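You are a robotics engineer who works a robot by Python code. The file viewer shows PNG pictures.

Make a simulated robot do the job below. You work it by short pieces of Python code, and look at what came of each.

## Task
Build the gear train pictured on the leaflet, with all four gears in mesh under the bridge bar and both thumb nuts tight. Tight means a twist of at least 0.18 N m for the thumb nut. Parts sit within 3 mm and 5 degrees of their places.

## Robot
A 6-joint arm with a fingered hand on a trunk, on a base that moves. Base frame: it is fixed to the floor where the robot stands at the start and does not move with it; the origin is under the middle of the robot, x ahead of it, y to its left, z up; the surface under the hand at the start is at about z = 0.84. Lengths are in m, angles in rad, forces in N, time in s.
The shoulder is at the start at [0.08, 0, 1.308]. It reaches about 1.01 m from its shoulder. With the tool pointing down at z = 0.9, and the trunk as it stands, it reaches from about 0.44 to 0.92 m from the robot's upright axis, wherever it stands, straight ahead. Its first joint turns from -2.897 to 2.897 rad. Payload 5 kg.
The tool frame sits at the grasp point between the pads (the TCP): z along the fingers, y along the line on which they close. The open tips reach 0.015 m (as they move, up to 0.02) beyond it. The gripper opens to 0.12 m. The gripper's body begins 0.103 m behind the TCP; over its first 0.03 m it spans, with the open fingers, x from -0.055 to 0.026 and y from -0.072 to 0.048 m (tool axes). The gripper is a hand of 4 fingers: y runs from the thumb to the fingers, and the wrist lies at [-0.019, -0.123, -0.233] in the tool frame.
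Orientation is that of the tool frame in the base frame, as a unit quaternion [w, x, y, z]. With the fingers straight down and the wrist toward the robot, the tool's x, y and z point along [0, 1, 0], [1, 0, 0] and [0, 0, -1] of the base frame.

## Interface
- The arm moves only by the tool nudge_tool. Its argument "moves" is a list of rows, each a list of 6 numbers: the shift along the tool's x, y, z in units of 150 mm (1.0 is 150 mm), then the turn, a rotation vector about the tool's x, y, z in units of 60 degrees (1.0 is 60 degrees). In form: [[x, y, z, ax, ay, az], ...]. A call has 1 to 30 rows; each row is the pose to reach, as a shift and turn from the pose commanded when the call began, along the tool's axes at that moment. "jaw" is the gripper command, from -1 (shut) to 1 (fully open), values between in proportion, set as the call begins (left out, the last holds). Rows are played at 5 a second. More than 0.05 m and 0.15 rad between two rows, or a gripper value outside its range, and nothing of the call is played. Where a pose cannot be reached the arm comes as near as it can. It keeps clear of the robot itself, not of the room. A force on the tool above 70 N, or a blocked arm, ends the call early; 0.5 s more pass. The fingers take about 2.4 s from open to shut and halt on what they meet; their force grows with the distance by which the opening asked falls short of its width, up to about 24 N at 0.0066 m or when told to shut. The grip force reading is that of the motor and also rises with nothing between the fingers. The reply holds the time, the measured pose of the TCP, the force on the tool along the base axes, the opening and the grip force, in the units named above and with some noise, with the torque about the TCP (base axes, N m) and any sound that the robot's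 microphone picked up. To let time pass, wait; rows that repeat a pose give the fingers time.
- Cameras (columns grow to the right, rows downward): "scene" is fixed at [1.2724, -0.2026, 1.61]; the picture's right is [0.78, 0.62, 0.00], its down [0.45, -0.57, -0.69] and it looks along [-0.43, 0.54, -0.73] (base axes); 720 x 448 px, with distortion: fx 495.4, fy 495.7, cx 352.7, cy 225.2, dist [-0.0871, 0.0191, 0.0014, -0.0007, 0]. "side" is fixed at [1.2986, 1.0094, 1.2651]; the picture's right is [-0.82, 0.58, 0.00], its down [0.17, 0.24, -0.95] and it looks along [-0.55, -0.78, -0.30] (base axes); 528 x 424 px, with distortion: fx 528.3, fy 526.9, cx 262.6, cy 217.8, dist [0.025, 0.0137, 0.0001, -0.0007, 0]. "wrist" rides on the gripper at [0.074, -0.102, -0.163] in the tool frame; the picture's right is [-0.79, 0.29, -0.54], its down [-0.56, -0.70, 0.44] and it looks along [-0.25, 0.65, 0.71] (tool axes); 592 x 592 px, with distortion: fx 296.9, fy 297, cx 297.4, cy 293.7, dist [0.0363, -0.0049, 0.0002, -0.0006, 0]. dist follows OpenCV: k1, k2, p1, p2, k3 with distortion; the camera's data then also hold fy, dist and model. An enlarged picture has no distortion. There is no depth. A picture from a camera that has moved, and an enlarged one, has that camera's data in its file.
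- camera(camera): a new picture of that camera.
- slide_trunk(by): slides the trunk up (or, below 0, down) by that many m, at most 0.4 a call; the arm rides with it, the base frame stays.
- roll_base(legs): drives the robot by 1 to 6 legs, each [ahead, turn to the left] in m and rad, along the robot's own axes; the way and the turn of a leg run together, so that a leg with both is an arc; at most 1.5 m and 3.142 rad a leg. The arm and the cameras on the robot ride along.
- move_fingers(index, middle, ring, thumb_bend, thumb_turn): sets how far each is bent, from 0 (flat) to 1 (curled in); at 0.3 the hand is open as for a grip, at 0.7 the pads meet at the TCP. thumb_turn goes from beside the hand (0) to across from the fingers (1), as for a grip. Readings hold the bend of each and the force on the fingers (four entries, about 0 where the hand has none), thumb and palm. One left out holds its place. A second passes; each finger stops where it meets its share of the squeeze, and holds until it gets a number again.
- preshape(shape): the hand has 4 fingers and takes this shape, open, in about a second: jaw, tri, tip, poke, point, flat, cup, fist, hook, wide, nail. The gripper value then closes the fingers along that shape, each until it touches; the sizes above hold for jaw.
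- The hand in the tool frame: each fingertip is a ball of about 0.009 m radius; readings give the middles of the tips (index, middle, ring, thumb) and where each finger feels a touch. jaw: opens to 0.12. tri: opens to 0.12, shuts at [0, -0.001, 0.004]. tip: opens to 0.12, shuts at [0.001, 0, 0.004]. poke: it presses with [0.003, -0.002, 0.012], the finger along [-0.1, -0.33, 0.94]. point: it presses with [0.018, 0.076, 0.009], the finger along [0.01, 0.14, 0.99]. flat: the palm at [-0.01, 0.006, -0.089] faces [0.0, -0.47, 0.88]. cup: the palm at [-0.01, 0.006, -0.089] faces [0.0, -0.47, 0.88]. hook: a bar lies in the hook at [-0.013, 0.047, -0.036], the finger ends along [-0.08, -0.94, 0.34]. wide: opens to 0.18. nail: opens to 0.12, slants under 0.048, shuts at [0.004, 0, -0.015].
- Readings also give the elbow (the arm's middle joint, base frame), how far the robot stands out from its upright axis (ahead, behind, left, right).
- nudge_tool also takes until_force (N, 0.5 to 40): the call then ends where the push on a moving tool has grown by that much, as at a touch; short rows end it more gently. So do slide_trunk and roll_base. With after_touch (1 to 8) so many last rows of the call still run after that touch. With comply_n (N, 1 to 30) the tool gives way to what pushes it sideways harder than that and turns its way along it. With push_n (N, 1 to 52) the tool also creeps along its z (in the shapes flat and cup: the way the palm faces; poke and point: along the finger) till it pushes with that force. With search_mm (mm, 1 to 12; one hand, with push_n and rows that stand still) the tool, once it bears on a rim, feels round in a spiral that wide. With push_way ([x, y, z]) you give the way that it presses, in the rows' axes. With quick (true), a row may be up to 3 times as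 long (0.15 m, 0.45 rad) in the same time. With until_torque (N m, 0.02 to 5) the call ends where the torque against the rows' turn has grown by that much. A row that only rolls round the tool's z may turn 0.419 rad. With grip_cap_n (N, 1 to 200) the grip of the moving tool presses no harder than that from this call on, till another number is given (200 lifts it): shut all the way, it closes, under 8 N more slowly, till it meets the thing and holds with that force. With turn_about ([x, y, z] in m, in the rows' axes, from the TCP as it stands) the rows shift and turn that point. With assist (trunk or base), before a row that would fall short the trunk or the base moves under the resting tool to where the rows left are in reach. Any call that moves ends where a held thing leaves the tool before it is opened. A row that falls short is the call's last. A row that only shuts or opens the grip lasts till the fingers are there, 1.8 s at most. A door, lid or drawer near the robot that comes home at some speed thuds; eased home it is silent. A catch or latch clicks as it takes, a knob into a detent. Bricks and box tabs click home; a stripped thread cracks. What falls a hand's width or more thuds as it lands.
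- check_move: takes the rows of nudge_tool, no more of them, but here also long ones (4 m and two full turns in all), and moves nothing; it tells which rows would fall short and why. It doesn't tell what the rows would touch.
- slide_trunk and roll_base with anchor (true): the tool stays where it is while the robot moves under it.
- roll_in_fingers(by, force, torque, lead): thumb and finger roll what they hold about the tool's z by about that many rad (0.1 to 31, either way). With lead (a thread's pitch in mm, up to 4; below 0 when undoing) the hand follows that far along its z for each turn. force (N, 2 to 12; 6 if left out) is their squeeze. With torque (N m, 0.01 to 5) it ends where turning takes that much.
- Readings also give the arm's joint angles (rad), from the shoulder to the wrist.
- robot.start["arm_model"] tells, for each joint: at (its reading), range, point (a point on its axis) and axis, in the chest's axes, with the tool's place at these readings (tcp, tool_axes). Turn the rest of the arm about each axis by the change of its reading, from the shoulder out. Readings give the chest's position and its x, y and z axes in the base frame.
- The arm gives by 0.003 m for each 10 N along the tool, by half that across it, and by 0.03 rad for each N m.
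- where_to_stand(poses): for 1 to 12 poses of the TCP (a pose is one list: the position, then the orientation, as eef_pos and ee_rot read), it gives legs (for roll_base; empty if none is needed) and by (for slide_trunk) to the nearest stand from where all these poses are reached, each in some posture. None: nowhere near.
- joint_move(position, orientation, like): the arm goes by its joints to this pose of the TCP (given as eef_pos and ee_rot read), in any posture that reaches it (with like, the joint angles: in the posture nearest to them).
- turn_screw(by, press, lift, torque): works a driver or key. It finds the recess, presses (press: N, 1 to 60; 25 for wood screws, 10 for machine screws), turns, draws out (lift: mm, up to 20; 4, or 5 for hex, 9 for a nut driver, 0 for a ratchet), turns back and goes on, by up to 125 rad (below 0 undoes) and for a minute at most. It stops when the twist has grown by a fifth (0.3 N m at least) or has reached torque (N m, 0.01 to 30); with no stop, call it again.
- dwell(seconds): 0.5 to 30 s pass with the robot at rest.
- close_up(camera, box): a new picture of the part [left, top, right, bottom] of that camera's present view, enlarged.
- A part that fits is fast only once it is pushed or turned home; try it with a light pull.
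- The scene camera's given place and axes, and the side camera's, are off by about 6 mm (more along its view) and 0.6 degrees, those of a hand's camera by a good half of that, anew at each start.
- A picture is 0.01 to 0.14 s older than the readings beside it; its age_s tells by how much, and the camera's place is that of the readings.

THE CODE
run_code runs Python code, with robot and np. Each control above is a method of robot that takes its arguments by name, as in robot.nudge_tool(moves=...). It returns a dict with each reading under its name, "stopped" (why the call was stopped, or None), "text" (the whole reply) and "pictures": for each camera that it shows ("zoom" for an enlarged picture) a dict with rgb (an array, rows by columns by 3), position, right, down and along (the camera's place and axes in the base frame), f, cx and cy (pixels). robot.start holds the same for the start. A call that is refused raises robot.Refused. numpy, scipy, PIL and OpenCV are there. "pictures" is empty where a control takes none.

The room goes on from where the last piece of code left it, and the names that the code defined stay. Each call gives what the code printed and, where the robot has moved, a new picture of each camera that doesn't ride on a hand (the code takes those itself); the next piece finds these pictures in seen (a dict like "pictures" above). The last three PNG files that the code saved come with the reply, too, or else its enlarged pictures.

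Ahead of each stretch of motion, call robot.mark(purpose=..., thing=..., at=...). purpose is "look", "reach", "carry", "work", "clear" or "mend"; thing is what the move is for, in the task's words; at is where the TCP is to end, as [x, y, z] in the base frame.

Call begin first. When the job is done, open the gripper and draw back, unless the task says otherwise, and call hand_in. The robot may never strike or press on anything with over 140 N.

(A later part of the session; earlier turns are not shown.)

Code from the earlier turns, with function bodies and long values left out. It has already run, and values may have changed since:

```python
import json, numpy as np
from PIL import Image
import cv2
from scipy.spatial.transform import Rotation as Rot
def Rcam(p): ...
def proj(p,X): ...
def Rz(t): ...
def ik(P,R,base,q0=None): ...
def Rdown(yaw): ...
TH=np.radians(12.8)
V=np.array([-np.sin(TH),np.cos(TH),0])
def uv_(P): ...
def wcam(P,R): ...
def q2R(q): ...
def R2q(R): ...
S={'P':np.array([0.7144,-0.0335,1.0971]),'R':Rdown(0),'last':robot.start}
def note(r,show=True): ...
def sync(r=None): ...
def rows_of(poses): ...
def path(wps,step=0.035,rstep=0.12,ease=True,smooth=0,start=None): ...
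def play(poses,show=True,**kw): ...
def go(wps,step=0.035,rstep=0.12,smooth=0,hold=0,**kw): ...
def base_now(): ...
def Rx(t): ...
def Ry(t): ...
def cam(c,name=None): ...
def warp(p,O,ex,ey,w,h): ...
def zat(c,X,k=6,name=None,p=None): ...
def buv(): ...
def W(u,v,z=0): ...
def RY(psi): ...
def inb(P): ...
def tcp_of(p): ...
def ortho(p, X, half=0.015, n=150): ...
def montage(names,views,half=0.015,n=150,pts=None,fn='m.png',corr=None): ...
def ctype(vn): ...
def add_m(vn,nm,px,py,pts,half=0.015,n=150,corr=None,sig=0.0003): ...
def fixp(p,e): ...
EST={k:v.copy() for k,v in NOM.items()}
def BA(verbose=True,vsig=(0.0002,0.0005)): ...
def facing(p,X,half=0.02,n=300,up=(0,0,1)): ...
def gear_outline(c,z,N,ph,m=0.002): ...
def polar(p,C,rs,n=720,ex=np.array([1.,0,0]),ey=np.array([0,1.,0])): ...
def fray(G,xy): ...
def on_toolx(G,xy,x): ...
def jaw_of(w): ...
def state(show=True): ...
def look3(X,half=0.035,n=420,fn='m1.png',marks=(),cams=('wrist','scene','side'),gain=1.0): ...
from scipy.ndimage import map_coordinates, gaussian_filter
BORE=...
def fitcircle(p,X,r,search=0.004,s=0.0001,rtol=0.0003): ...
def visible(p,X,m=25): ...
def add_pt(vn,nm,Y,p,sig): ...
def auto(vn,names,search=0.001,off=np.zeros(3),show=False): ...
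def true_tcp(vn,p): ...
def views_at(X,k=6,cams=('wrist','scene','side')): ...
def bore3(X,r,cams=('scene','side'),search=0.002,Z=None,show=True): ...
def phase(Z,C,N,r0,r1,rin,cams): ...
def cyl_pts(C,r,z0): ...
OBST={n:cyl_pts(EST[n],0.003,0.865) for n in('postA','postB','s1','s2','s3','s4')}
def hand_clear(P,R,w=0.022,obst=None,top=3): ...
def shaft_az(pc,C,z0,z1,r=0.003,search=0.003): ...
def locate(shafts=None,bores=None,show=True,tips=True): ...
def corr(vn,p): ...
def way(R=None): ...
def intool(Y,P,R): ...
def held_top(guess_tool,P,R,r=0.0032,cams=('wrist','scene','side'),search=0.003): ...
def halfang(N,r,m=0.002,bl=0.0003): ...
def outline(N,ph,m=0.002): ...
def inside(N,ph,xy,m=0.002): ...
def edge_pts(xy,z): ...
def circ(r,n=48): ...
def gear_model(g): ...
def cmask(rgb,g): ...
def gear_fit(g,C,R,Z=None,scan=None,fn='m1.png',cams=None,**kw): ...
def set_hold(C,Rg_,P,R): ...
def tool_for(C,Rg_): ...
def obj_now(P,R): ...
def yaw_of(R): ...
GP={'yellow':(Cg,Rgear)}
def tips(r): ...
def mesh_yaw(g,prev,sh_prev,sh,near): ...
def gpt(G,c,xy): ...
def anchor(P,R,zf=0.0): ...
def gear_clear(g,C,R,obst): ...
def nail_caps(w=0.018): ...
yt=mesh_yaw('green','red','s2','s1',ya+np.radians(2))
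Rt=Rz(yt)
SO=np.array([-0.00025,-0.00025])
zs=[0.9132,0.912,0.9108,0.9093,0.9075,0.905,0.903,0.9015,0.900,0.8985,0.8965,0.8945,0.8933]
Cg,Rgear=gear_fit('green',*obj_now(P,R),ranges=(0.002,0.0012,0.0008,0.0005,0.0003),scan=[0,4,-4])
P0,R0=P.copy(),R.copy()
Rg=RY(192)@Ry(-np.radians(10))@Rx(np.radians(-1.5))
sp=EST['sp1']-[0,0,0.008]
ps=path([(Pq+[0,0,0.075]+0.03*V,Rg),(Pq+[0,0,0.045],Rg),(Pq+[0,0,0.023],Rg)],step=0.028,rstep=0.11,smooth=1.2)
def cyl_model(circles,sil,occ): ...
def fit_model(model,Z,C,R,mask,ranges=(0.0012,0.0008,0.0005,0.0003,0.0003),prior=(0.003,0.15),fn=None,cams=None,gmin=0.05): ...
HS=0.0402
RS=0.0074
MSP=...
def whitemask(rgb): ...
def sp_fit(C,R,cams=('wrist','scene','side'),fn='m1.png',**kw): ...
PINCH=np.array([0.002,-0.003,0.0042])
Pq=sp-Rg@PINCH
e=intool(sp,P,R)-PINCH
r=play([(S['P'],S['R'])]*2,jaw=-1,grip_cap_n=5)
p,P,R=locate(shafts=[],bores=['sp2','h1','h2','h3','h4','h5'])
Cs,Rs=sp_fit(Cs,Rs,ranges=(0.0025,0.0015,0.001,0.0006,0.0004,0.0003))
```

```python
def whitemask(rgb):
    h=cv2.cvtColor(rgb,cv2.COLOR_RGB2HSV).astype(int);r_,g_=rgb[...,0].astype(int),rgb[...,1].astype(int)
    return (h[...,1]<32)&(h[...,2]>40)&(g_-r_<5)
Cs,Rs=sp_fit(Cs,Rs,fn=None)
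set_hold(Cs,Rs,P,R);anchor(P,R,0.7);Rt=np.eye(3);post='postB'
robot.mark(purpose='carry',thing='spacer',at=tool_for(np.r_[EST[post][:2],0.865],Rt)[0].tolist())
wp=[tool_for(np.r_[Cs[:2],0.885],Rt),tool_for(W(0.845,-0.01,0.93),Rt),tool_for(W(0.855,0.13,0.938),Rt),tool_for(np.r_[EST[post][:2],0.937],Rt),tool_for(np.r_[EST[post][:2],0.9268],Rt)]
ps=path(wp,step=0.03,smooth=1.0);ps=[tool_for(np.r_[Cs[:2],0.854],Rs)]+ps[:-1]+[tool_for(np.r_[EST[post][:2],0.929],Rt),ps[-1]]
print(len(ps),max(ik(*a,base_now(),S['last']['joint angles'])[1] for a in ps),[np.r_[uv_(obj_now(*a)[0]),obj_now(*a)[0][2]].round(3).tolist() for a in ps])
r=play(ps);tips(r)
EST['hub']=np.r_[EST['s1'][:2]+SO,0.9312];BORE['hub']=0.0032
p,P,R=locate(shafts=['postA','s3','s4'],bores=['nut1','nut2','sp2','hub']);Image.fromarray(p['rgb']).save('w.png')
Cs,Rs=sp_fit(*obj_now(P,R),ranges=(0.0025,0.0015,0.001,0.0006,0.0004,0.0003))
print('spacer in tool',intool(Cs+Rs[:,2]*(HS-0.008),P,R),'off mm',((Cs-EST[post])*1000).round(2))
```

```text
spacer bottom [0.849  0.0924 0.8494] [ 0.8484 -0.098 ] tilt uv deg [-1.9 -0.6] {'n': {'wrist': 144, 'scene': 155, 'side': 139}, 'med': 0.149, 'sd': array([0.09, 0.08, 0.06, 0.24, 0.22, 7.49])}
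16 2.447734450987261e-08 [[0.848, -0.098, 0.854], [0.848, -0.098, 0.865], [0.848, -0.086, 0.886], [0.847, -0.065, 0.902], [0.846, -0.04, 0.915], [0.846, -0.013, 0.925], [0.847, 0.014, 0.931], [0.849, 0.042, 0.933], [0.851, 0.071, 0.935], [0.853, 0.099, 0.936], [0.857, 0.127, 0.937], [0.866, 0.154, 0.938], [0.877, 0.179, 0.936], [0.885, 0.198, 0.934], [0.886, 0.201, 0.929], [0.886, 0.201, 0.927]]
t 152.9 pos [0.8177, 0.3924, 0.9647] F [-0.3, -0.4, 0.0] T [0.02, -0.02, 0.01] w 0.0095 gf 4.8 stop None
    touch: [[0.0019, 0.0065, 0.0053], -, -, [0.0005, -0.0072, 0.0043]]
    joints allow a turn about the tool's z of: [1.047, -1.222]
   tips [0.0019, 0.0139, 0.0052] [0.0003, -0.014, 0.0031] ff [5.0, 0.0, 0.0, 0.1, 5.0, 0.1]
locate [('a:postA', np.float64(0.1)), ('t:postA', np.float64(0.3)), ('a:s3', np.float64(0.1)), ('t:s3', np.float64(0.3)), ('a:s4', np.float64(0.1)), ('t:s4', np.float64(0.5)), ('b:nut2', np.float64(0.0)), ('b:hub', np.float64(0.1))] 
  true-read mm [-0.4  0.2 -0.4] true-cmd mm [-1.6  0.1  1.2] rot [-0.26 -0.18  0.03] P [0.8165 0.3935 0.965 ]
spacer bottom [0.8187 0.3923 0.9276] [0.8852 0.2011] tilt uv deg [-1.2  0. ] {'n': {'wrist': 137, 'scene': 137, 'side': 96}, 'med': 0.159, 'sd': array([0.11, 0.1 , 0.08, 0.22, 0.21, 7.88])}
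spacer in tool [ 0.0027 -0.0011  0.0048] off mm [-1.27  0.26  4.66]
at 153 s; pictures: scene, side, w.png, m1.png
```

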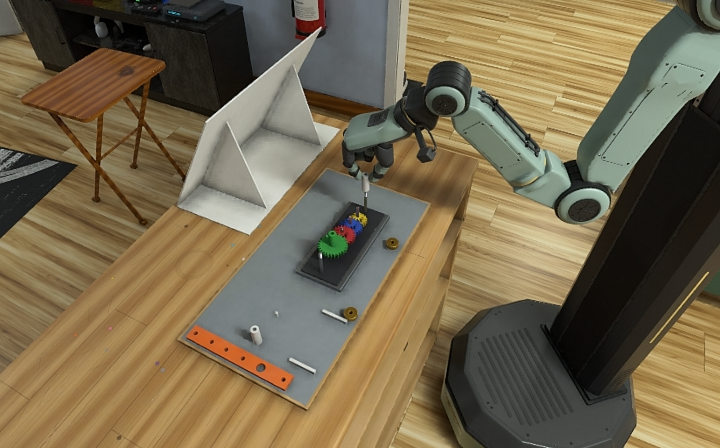

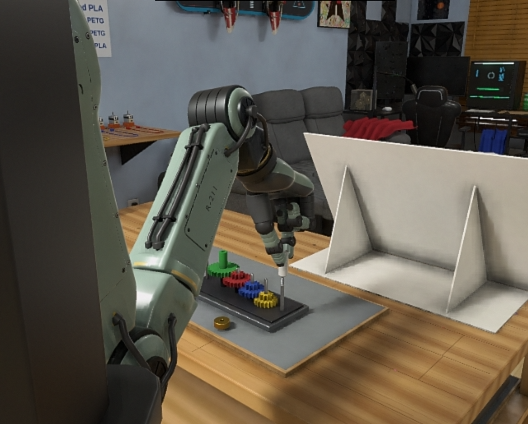

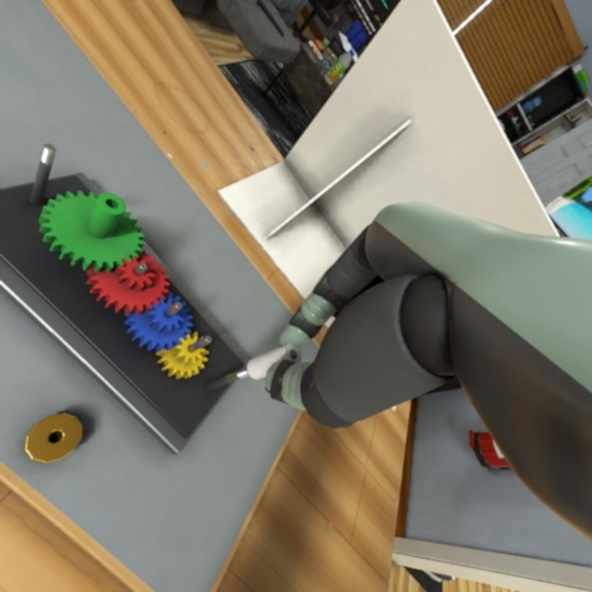

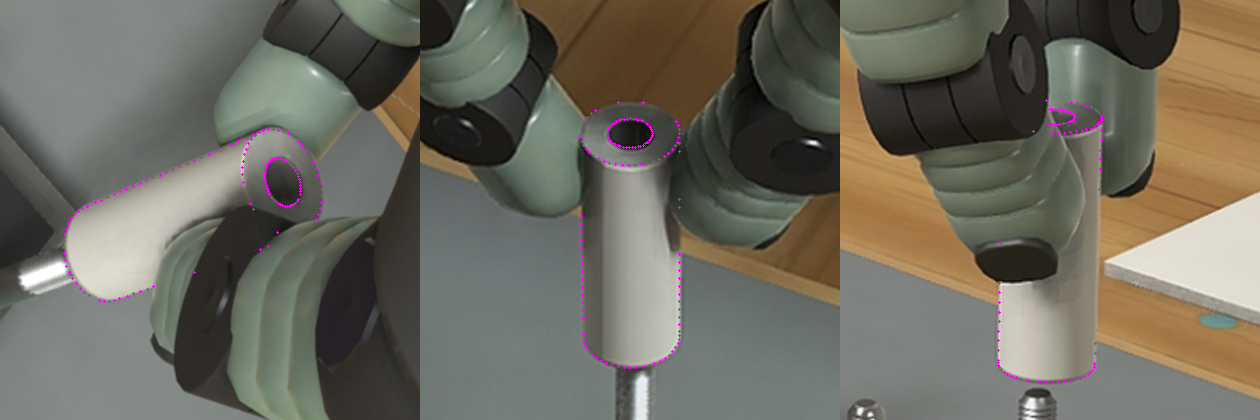

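```python
zat('scene',np.r_[EST['sp1'][:2],0.85],name='m2.png')
set_hold(Cs,Rs,P,R);S['P']=S['P']+0.85*(P-S['P']);S['R']=R.copy()
zs=[0.9262,0.9245,0.923,0.9212,0.919,0.915,0.910,0.905,0.900,0.895,0.890,0.885,0.880,0.875,0.871,0.868,0.866]
ps=[tool_for(np.r_[EST[post][:2]+SO,z],Rt) for z in zs];print(hand_clear(*ps[-1],0.026))
r=play(ps,until_force=5);tips(r)
p,P,R=locate(shafts=['postA','s3','s4'],bores=['nut1','nut2','sp2','hub'])
Cs,Rs=sp_fit(*obj_now(P,R),ranges=(0.0025,0.0015,0.001,0.0006,0.0004,0.0003))
print('spacer in tool',intool(Cs+Rs[:,2]*(HS-0.008),P,R),'off mm',((Cs-EST[post])*1000).round(2))
```

```text
[(np.float64(5.8), 'postB', 'th1'), (np.float64(7.4), 'postB', 'mid1'), (np.float64(7.9), 'postB', 'mid2')]
t 156.7 pos [0.8187, 0.3921, 0.903] F [0.2, 0.3, 0.2] T [0.02, -0.02, -0.01] w 0.009 gf 4.7 stop None
    touch: [[0.0018, 0.0068, 0.0052], -, -, [0.0019, -0.0076, 0.0041]]
    joints allow a turn about the tool's z of: [1.396, -1.571]
   tips [0.0019, 0.0139, 0.0052] [0.0014, -0.0142, 0.0043] ff [4.6, 0.0, 0.1, 0.1, 4.8, 0.0]
locate [('a:postA', np.float64(0.1)), ('t:postA', np.float64(0.2)), ('a:s3', np.float64(0.1)), ('t:s3', np.float64(0.2)), ('a:s4', np.float64(0.0)), ('t:s4', np.float64(0.1)), ('b:nut2', np.float64(0.0)), ('b:hub', np.float64(0.1))] 
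  true-read mm [-0.3  0.2 -0.2] true-cmd mm [-0.5 -0.1 -0.4] rot [ 0.08 -0.09 -0.08] P [0.8178 0.3931 0.903 ]
spacer bottom [0.8192 0.3917 0.8655] [0.8856 0.2005] tilt uv deg [ 0.5 -0.6] {'n': {'wrist': 122, 'scene': 144, 'side': 99}, 'med': 0.125, 'sd': array([0.08, 0.09, 0.07, 0.18, 0.18, 7.87])}
spacer in tool [ 0.003  -0.0013  0.0048] off mm [ -0.75  -0.27 -57.43]
at 157 s; pictures: scene, side, m2.png, m1.png
```

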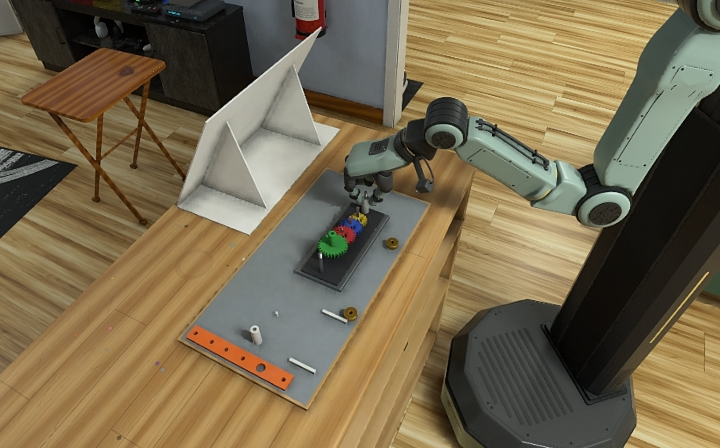

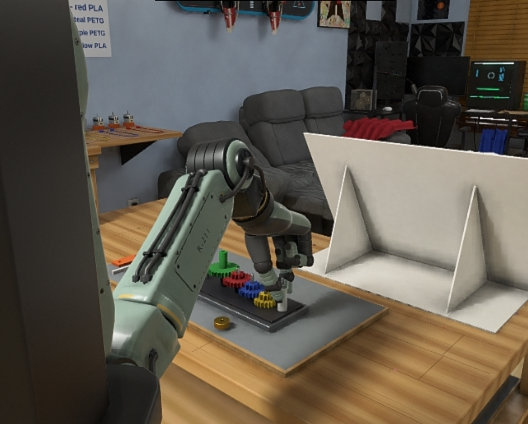

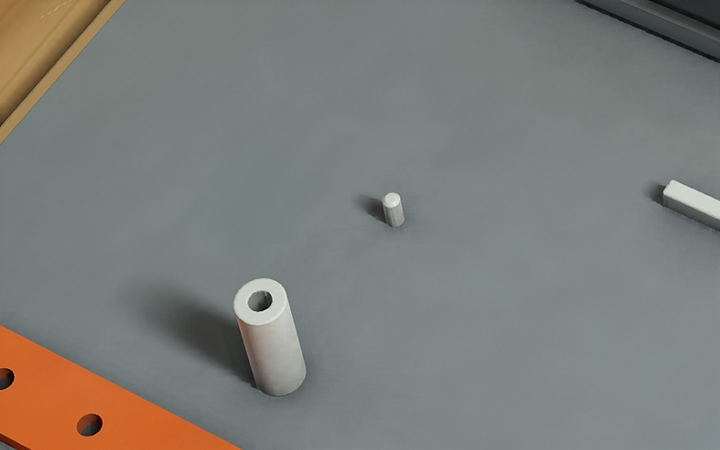

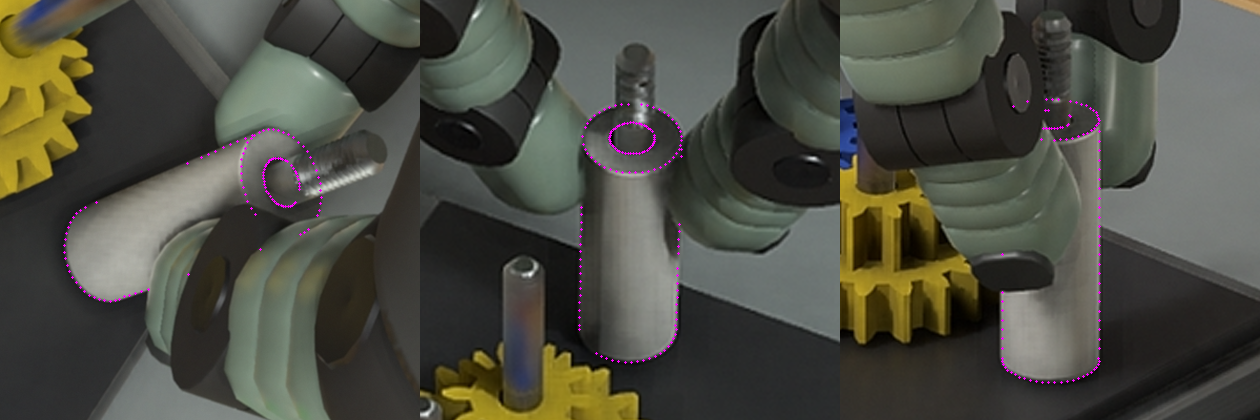

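```python
anchor(P,R,1.0);P0,R0=P.copy(),R.copy()
robot.mark(purpose='clear',thing='spacer',at=(P0+[0,0,0.05]).tolist())
r=play([(P0,R0),(P0,R0),(P0+[0,0,0.008],R0),(P0+[0,0,0.03],R0),(P0+[0,0,0.05],R0)],jaw=jaw_of(0.026))
Rg=RY(184)@Ry(-np.radians(10))@Rx(np.radians(-1.5));PINCH=np.array([0.002,-0.002,0.0042])
sp=EST['sp2']-[0,0,0.008];Pq=sp-Rg@PINCH
robot.mark(purpose='reach',thing='spacer',at=Pq.tolist())
ps=path([(W(0.87,0.10,0.968),Rg),(Pq+[0,0,0.075]+0.04*V,Rg),(Pq+[0,0,0.045],Rg),(Pq+[0,0,0.023],Rg)],step=0.035,rstep=0.11,smooth=1.0)
ps=ps[:-1]+[(Pq+[0,0,0.027],Rg),ps[-1]]
print(len(ps),max(ik(*a,base_now(),S['last']['joint angles'])[1] for a in ps))
r=play(ps);tips(r)
p,P,R=locate(shafts=[],bores=['sp2','h1','h2','h3','h4','h5'])
print('spacer in tool',intool(sp,P,R),intool(sp,P-[0,0,P[2]-Pq[2]],R))
S['P']=S['P']+np.array([0.8,0.8,0.5])*(P-S['P']);S['R']=R.copy()
r=play([(Pq+[0,0,dz],Rg) for dz in (0.017,0.010,0.004,0.001,0.0)])
p,P,R=locate(shafts=[],bores=['sp2','h1','h2','h3','h4','h5'],show=False)
e=intool(sp,P,R)-PINCH;print('err in tool',e)
G=look3(sp,half=0.035)
```

```text
t 159.2 pos [0.8193, 0.3904, 0.9528] F [0.5, 0.3, 0.2] T [0.02, 0.0, 0.01] w 0.0236 gf 0.0 stop None
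    joints allow a turn about the tool's z of: [1.222, -1.222]
14 2.317491845122843e-08
t 162.5 pos [0.8626, 0.0327, 0.9065] F [0.0, -0.3, 0.0] T [0.02, -0.03, -0.01] w 0.0236 gf 0.1 stop None
    joints allow a turn about the tool's z of: [0.524, -1.92]
   tips [0.0006, 0.0221, 0.0046] [-0.0002, -0.0233, 0.0037] ff [0.0, 0.0, 0.1, 0.1, 0.1, 0.1]
locate [('b:h1', np.float64(0.0)), ('b:h2', np.float64(0.0)), ('b:h3', np.float64(0.0)), ('b:h4', np.float64(0.0)), ('b:h5', np.float64(0.1))] 
  true-read mm [-1.7 -0.7 -0.2] true-cmd mm [ 2.7 -0.8 -2. ] rot [-0.1   0.18  0.4 ] P [0.8606 0.0332 0.9068]
spacer in tool [ 0.004  -0.0003  0.0252] [0.0004 0.0003 0.0045]
t 163.8 pos [0.8591, 0.0334, 0.8839] F [-0.3, -0.3, 0.8] T [-0.01, 0.02, -0.02] w 0.0236 gf 0.0 stop None
    joints allow a turn about the tool's z of: [0.524, -1.745]
err in tool [ 0.0006  0.0001 -0.0011]
at 164 s; pictures: scene, side, m1.png
```

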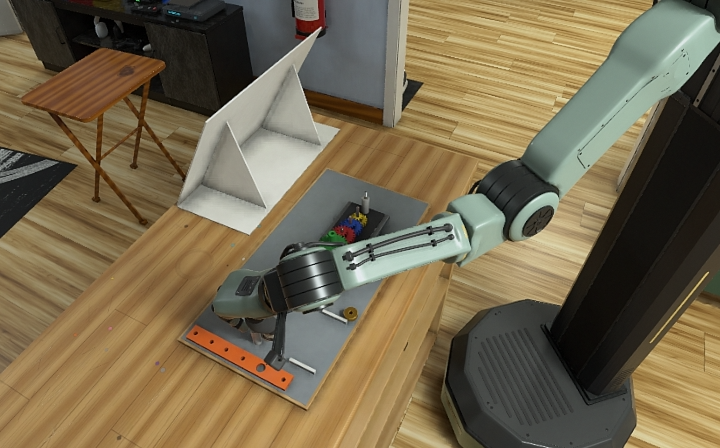

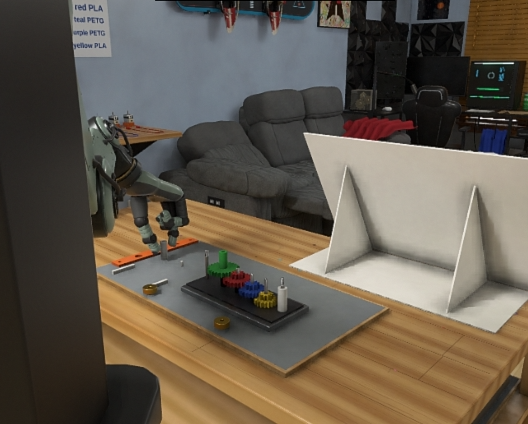

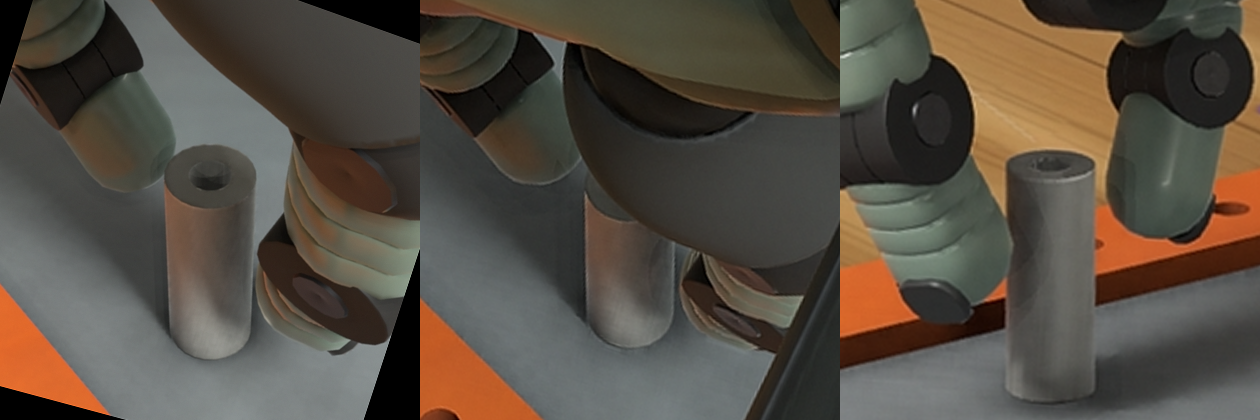

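```python
r=play([(S['P'],S['R'])]*2,jaw=-1,grip_cap_n=5);tips(r)
p,P,R=locate(shafts=[],bores=['h1','h2','h3','h4','h5'],show=False)
Cs,Rs=sp_fit(EST['sp2']-[0,0,HS],np.eye(3),ranges=(0.002,0.0015,0.001,0.0006,0.0004,0.0003),fn='m2.png')
g=intool(Cs+Rs[:,2]*(HS-0.008),P,R);print('spacer in tool',g)
assert min(r['finger forces'][0],r['finger forces'][4])>3 and abs(g[0]-0.002)<0.002
set_hold(Cs,Rs,P,R);anchor(P,R,0.7);Rt=np.eye(3);post='postA'
robot.mark(purpose='carry',thing='spacer',at=tool_for(np.r_[EST[post][:2],0.865],Rt)[0].tolist())
wp=[tool_for(np.r_[Cs[:2],0.892],Rt),tool_for(W(0.862,-0.07,0.932),Rt),tool_for(np.r_[EST[post][:2],0.938],Rt),tool_for(np.r_[EST[post][:2],0.9268],Rt)]
st=[tool_for(np.r_[Cs[:2],0.853],Rs),tool_for(np.r_[Cs[:2],0.862],Rs)]
ps=path(wp,step=0.028,smooth=0.9,start=st[-1]);ps=st+ps[:-1]+[tool_for(np.r_[EST[post][:2],0.929],Rt),ps[-1]]
print(len(ps),[np.r_[uv_(obj_now(*a)[0]),obj_now(*a)[0][2]].round(3).tolist() for a in ps])
r=play(ps);tips(r)
p,P,R=locate(shafts=['postA'],bores=['nut1','h1','h2','h3','h4','h5','hub'])
Cs,Rs=sp_fit(*obj_now(P,R),ranges=(0.0025,0.0015,0.001,0.0006,0.0004,0.0003))
print('spacer in tool',intool(Cs+Rs[:,2]*(HS-0.008),P,R),'off mm',((Cs-EST[post])*1000).round(2))
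```

```text
t 165.3 pos [0.8589, 0.0332, 0.8841] F [-0.3, 0.3, 1.2] T [-0.02, -0.02, 0.01] w 0.0061 gf 5.1 stop None
    mean force: [-0.17, -0.11, 0.08]
    touch: [[0.0011, 0.0062, 0.0065], -, -, [0.002, -0.0076, 0.0039]]
    joints allow a turn about the tool's z of: [0.524, -1.745]
   tips [0.0019, 0.0138, 0.0061] [0.0001, -0.0161, 0.0045] ff [5.3, 0.1, 0.0, 0.0, 5.1, 0.0]
spacer bottom [0.8606 0.0333 0.8494] [ 0.8466 -0.1581] tilt uv deg [-1.1  0.8] {'n': {'wrist': 114, 'scene': 47, 'side': 115}, 'med': 0.089, 'sd': array([0.1 , 0.09, 0.07, 0.24, 0.22, 7.87])}
spacer in tool [ 0.0021 -0.0022  0.0032]
13 [[0.847, -0.158, 0.853], [0.847, -0.158, 0.862], [0.847, -0.158, 0.876], [0.849, -0.146, 0.895], [0.852, -0.125, 0.907], [0.856, -0.102, 0.917], [0.861, -0.078, 0.927], [0.866, -0.054, 0.933], [0.871, -0.029, 0.935], [0.877, -0.004, 0.936], [0.88, 0.014, 0.934], [0.881, 0.015, 0.929], [0.881, 0.015, 0.927]]
t 168.2 pos [0.8526, 0.2105, 0.9647] F [0.1, -0.1, -0.3] T [0.01, -0.01, 0.01] w 0.0061 gf 4.7 stop None
    touch: [[0.0012, 0.0063, 0.0054], -, -, [0.002, -0.0077, 0.0046]]
    joints allow a turn about the tool's z of: [0.698, -1.745]
   tips [0.0019, 0.0138, 0.0061] [0.0001, -0.0161, 0.0045] ff [5.2, 0.1, 0.0, 0.1, 5.2, 0.0]
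locate [('a:postA', np.float64(0.0)), ('b:nut1', np.float64(0.0)), ('b:h1', np.float64(0.0)), ('b:h2', np.float64(0.0)), ('b:h3', np.float64(0.0))] 
  true-read mm [-0.7 -0.1  0.4] true-cmd mm [-1.6  1.1  1.7] rot [ 0.14 -0.3   0.08] P [0.8517 0.2118 0.9643]
spacer bottom [0.8546 0.2114 0.9285] [0.8802 0.0168] tilt uv deg [-1.2 -0.5] {'n': {'wrist': 130, 'scene': 142, 'side': 119}, 'med': 0.073, 'sd': array([0.11, 0.09, 0.05, 0.19, 0.22, 7.73])}
spacer in tool [ 0.0021 -0.0021  0.0032] off mm [-1.    1.56  5.31]
at 168 s; pictures: scene, side, m2.png, m1.png
```

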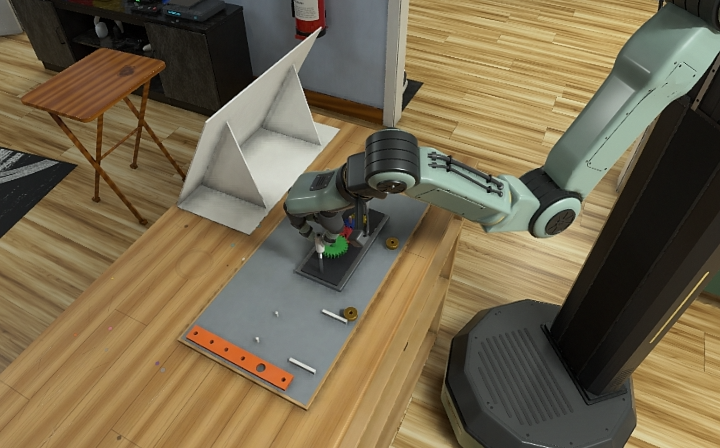

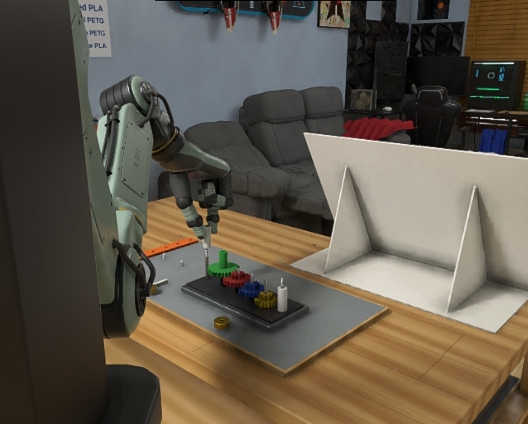

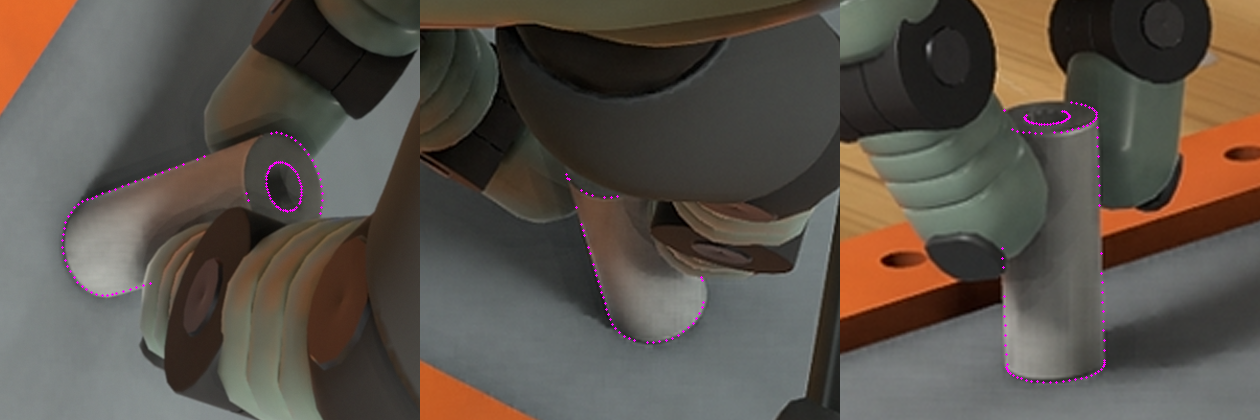

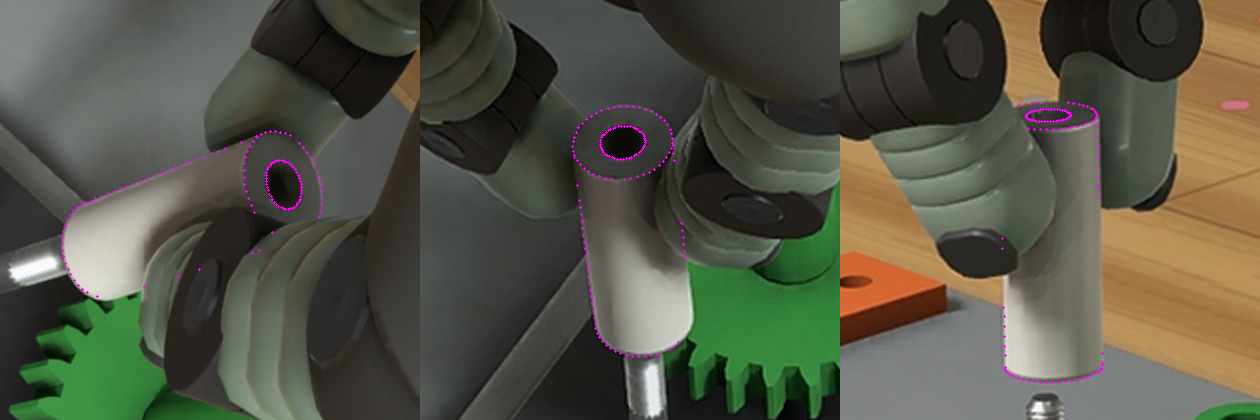

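```python
OBST['hub']=cyl_pts(EST['hub'],0.0075,0.901);OBST['gw']=cyl_pts(np.r_[EST['s1'][:2],0.9012],0.029,0.893)
set_hold(Cs,Rs,P,R);S['P']=S['P']+0.8*(P-S['P']);S['R']=R.copy()
zs=[0.9268,0.925,0.9235,0.922,0.9205,0.918,0.914,0.909,0.904,0.899,0.894,0.889,0.884,0.879,0.874,0.870,0.8675,0.866]
ps=[tool_for(np.r_[EST[post][:2]+SO,z],Rt) for z in zs];hc=hand_clear(*ps[-1],0.012,top=6);print(hc,hand_clear(*ps[-1],0.024,top=4))
r=play(ps,until_force=5);tips(r)
p,P,R=locate(shafts=['postA'],bores=['nut1','h1','h2','h3','h4','h5'])
Cs,Rs=sp_fit(*obj_now(P,R),ranges=(0.0025,0.0015,0.001,0.0006,0.0004,0.0003))
print('spacer in tool',intool(Cs+Rs[:,2]*(HS-0.008),P,R),'off mm',((Cs-EST[post])*1000).round(2))
```

```text
[(np.float64(-2.3), 'postA', 'th1'), (np.float64(1.9), 'gw', 'th1'), (np.float64(4.5), 'postA', 'idx1'), (np.float64(5.5), 'postA', 'mid1'), (np.float64(6.0), 'postA', 'mid2'), (np.float64(7.0), 'postA', 'mid0')] [(np.float64(3.7), 'postA', 'th1'), (np.float64(4.0), 'gw', 'th1'), (np.float64(5.5), 'postA', 'mid1'), (np.float64(6.0), 'postA', 'mid2')]
t 172.1 pos [0.8561, 0.208, 0.9018] F [-0.9, -0.5, 0.2] T [0.0, 0.03, 0.02] w 0.0083 gf 4.5 stop None
    touch: [[0.0011, 0.0051, 0.0042], -, -, [0.0011, -0.0091, 0.0043]]
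    joints allow a turn about the tool's z of: [1.047, -2.269]
   tips [0.0016, 0.0129, 0.0058] [-0.0007, -0.0159, 0.0035] ff [5.9, 0.1, 0.1, 0.1, 4.8, 0.0]
locate [('a:postA', np.float64(0.0)), ('b:nut1', np.float64(0.0)), ('b:h1', np.float64(0.0)), ('b:h2', np.float64(0.0)), ('b:h3', np.float64(0.0))] 
  true-read mm [-1.4  0.6  0.3] true-cmd mm [ 0.9 -0.5 -0.1] rot [-0.04 -0.01 -0.03] P [0.854  0.21   0.9017]
spacer bottom [0.856  0.2097 0.8663] [0.8812 0.0148] tilt uv deg [0. 0.] {'n': {'wrist': 107, 'scene': 129, 'side': 107}, 'med': 0.147, 'sd': array([0.09, 0.09, 0.07, 0.17, 0.18, 7.96])}
spacer in tool [ 0.0014 -0.002   0.0029] off mm [  0.39  -0.19 -56.87]
at 172 s; pictures: scene, side, m1.png
```

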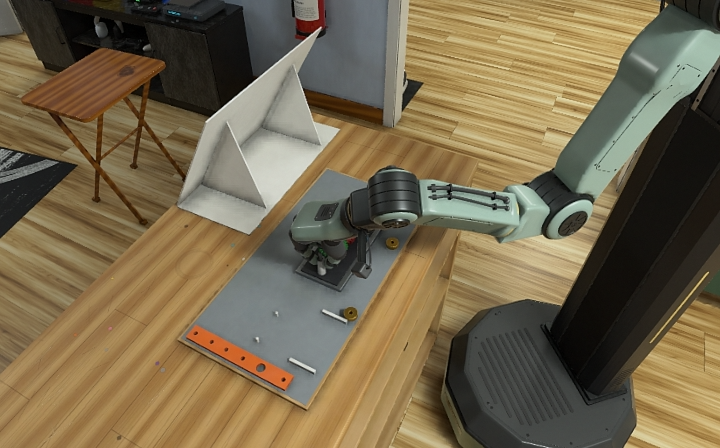

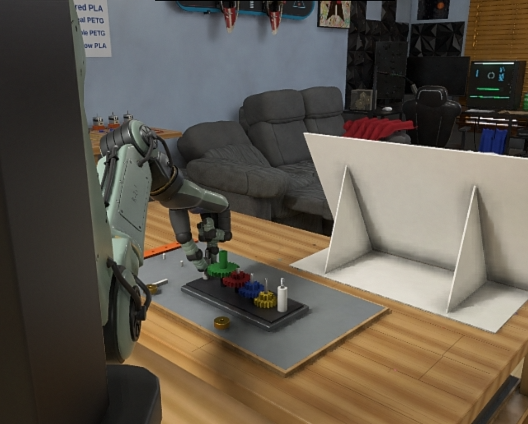

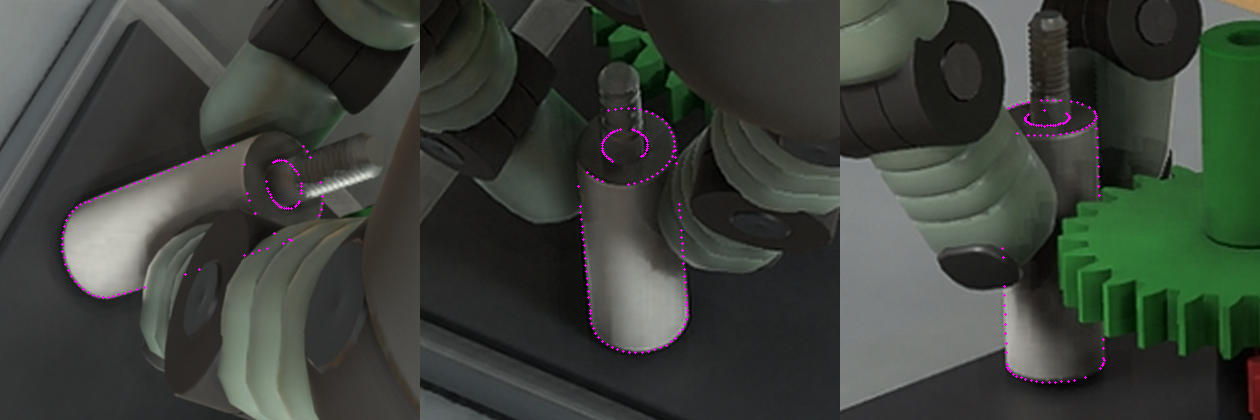

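```python
hs=np.array([EST['h%d'%i] for i in range(1,7)]);BC=0.5*(hs[0]+hs[5]);d=hs[5]-hs[0];BY=np.arctan2(d[1],d[0]);print(uv_(BC),np.degrees(BY-TH))
RB=Rz(BY);print(((hs-BC)@RB*1000).round(2))
ps_=np.array([EST[n] for n in('postB','s4','s3','s2','s1','postA')]);TC=0.5*(ps_[0]+ps_[5]);d=ps_[5]-ps_[0];TY=np.arctan2(d[1],d[0]);print(((ps_-TC)@Rz(TY)*1000).round(2),np.degrees(TY-TH))
ims=[]
for c,k in (('scene',3.5),('wrist',2.0)):
    z=zat(c,BC,k=k);pc=corr(c,z);s=0.0002
    im=warp(pc,BC+RB@np.array([-0.12,0.055,0]),RB[:,0]*s,-RB[:,1]*s,1200,450).copy()
    for x in range(-120,121,10): cv2.line(im,(600+x*5,270),(600+x*5,280),(0,255,255),1)
    for y in range(-30,51,10): cv2.line(im,(595,275-y*5),(605,275-y*5),(0,255,255),1)
    ims.append(im)
Image.fromarray(np.vstack(ims)).save('m1.png')
zat('scene',BC+RB@np.array([0,-0.02,0]),name='m2.png')
Rg=Rdown(BY-np.pi/2);Pq=np.r_[(BC+RB@np.array([-0.006,0,0]))[:2],0.8492]-Rg@np.array([0.0037,-0.0028,-0.0068])
for dz in (0,0.1): print(ik(Pq+[0,0,dz],Rg,base_now(),S['last']['joint angles']))
```

```text
[ 0.833  -0.1992] -1.897209962162084
[[-92.62   0.     0.04]
 [-56.52   0.08   0.04]
 [-24.5    0.1    0.04]
 [ 10.53   0.11   0.04]
 [ 47.58   0.12   0.04]
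 [ 92.62  -0.    -0.04]]
[[-92.8   -0.    -0.12]
 [-56.47  -0.14 -12.53]
 [-24.27  -0.06 -12.53]
 [ 10.68  -0.03 -12.38]
 [ 47.73  -0.21 -12.41]
 [ 92.8   -0.     0.12]] -91.7202161338521
(array([ 0.0577,  0.9892,  0.    ,  0.3349,  0.597 , -0.9667, -1.1339]), np.float64(7.461628092952163e-13))
(array([ 0.0577,  0.8862,  0.    ,  0.8436,  0.4987, -1.3148, -0.9025]), np.float64(9.445700834729734e-12))
at 172 s; pictures: m1.png, m2.png
```

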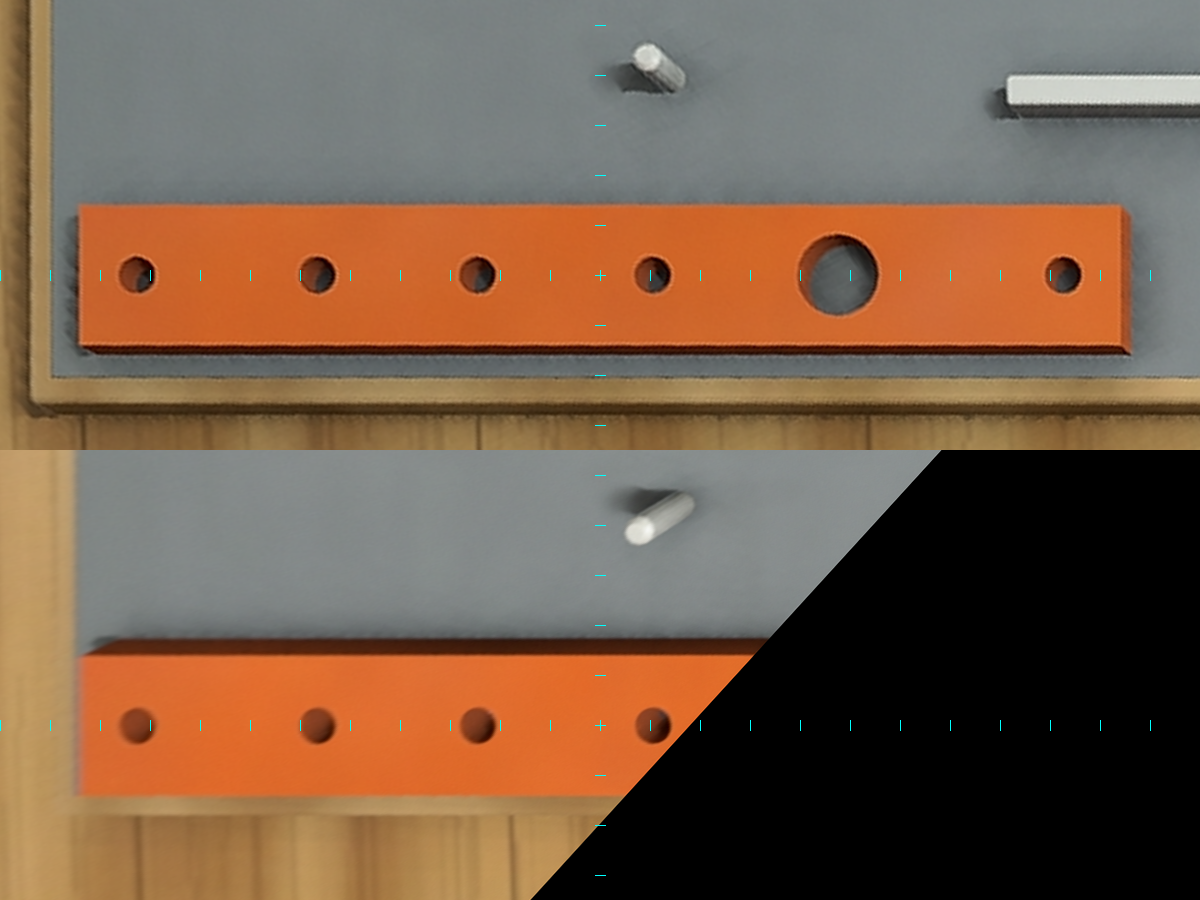

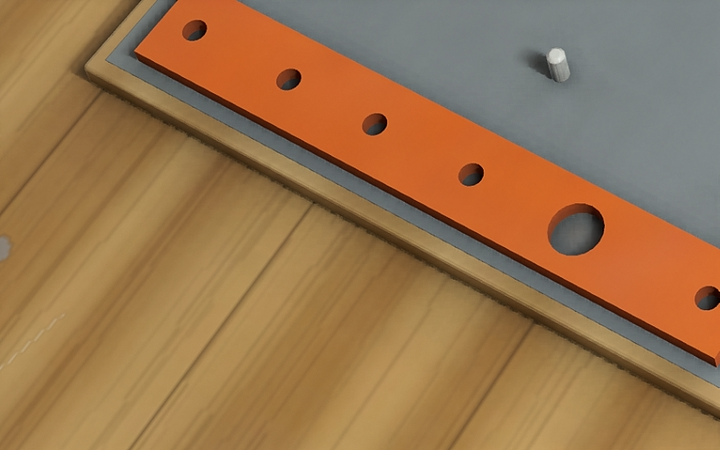

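```python
anchor(P,R,1.0);P0,R0=P.copy(),R.copy()
robot.mark(purpose='clear',thing='spacer',at=(P0+[0,0,0.06]).tolist())
r=play([(P0,R0),(P0,R0),(P0+[0,0,0.008],R0),(P0+[0,0,0.03],R0),(P0+[0,0,0.05],R0),(P0+[0,0,0.06],R0)],jaw=jaw_of(0.024))
Rg=Rdown(BY-np.pi/2)@Rx(np.radians(-1.0));NAIL=np.array([0.0042,-0.0026,-0.0068])
gp=np.r_[(BC+RB@np.array([-0.006,0,0]))[:2],0.8492];Pq=gp-Rg@NAIL
robot.mark(purpose='reach',thing='bridge bar',at=Pq.tolist())
note(robot.preshape(shape='nail'),False);hand_caps=nail_caps
ps=path([(Pq+[0,0,0.085]+0.03*V,Rg@Rz(np.radians(12))),(Pq+[0,0,0.05],Rg),(Pq+[0,0,0.022],Rg)],step=0.025,rstep=0.13,smooth=1.2)
ps=ps[:-1]+[(Pq+[0,0,0.025],Rg),ps[-1]]
cm=robot.check_move(moves=rows_of(ps+[(Pq,Rg)]))['text'];print(len(ps),cm)
r=play(ps,jaw=jaw_of(0.034));tips(r);print(r['joint angles'],r['chest position'])
STATIC=['h1','h2','h3','h4','h5','h6','nut1']
p,P,R=locate(shafts=[]);Image.fromarray(p['rgb']).save('w.png')
print('grip point in tool',intool(gp,P,R))
G=look3(gp+[0,0,0.012],half=0.055)
```

```text
t 174.5 pos [0.8565, 0.2073, 0.9622] F [-0.4, 0.0, -0.7] T [0.06, 0.02, 0.02] w 0.0229 gf 0.0 stop None
    joints allow a turn about the tool's z of: [0.873, -1.92]
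15 every row is in reach
fingertips at the last pose, as now bent (base frame): [[0.86, -0.081, 0.839], [0.836, -0.013, 0.898], [0.814, -0.013, 0.908], [0.835, 0.052, 0.838]]
t 178.8 pos [0.8478, -0.0145, 0.8624] F [0.3, -0.5, -0.1] T [0.0, 0.02, -0.01] w 0.033 gf 0.1 stop None
    joints allow a turn about the tool's z of: [1.745, 0.0]
   tips [0.0029, 0.0262, -0.0141] [0.0032, -0.0272, -0.0169] ff [0.1, 0.1, 0.0, 0.0, 0.0, 0.0]
[0.061, 0.92, 0.0, 0.538, 0.572, -1.073, -1.058] [1.2845, 0.6943, 1.3871]
locate [('b:h4', np.float64(0.0)), ('b:h5', np.float64(0.0)), ('b:h6', np.float64(0.0))] 
  true-read mm [-0.3 -0.8  0.1] true-cmd mm [-0.3 -1.3 -1.5] rot [ 0.04 -0.21 -0.23] P [ 0.8466 -0.0156  0.863 ]
grip point in tool [ 0.0047 -0.0042  0.0137]
at 179 s; pictures: scene, side, w.png, m1.png
```

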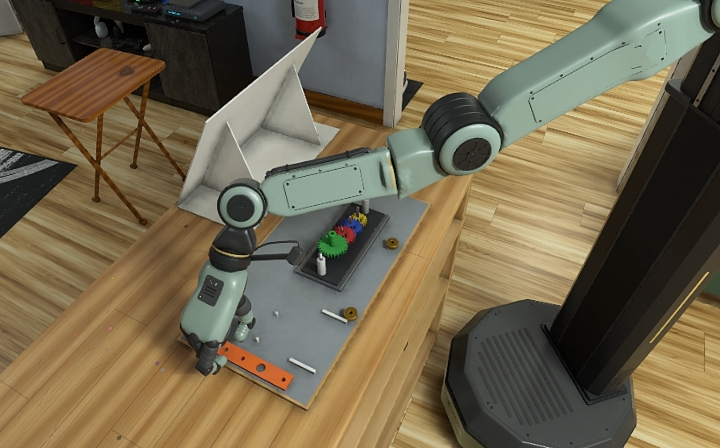

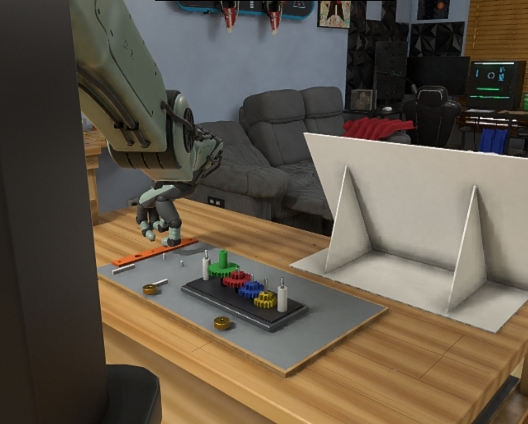

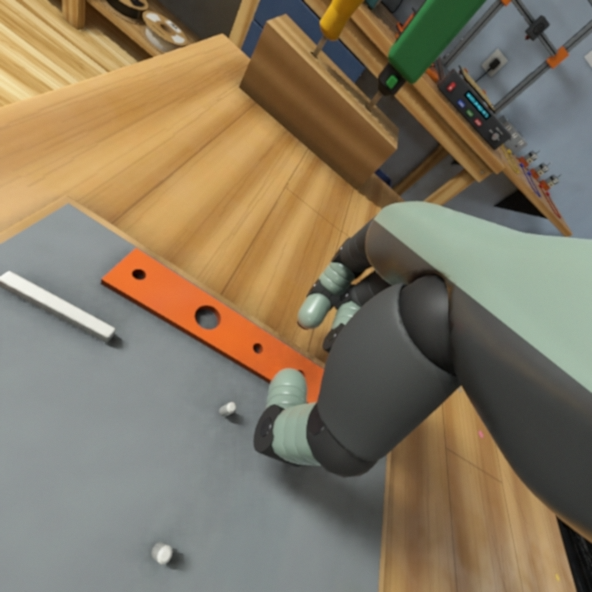

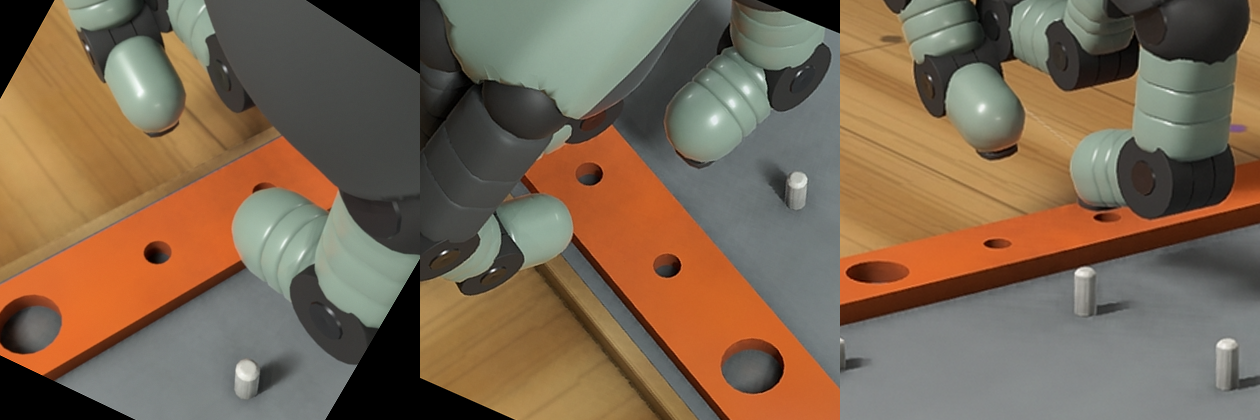

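```python
NAIL=np.array([0.0042,-0.0016,-0.0068]);Pq=gp-Rg@NAIL
S['P']=S['P']+np.array([0.8,0.8,0.5])*(P-S['P']);S['R']=R.copy()
r=play([(Pq+[0,0,dz],Rg) for dz in (0.016,0.010,0.006,0.0035,0.002)],until_force=5);tips(r)
p,P,R=locate(shafts=[],show=False);print('grip point in tool',intool(gp,P,R))
r=play([(S['P'],S['R'])]*5,push_n=3,push_way=way());tips(r)
p,P,R=locate(shafts=[]);print('grip point in tool',intool(gp,P,R))
G=look3(gp+[0,0,0.005],half=0.04)
```

```text
t 180.2 pos [0.8477, -0.0133, 0.8427] F [0.4, 1.0, 0.2] T [0.02, 0.0, -0.04] w 0.033 gf 0.0 stop None
    joints allow a turn about the tool's z of: [1.745, 0.0]
   tips [0.0029, 0.0262, -0.0141] [0.0032, -0.0272, -0.0169] ff [0.0, 0.1, 0.0, 0.1, 0.0, 0.0]
grip point in tool [ 0.0035 -0.0029 -0.0053]
t 181.6 pos [0.8481, -0.0131, 0.8428] F [0.0, -0.8, 3.1] T [-0.02, 0.01, 0.03] w 0.0347 gf 0.0 stop None
    mean force: [0.45, -0.39, 2.43]
    touch: [[0.009, 0.0211, -0.0059], -, -, [0.0032, -0.0269, -0.0068]]
    joints allow a turn about the tool's z of: [1.745, 0.0]
   tips [0.002, 0.0259, -0.015] [0.0031, -0.0267, -0.0169] ff [2.8, 0.0, 0.0, 0.1, 0.8, 0.0]
locate [('b:h3', np.float64(0.0)), ('b:h4', np.float64(0.0)), ('b:h5', np.float64(0.0)), ('b:h6', np.float64(0.1))] 
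  true-read mm [ 0.4 -1.4 -0.3] true-cmd mm [-0.4 -1.3 -0.1] rot [-0.09  0.14  0.06] P [ 0.8477 -0.0144  0.8427]
grip point in tool [ 0.0034 -0.0029 -0.0066]
at 182 s; pictures: scene, side, m1.png
```

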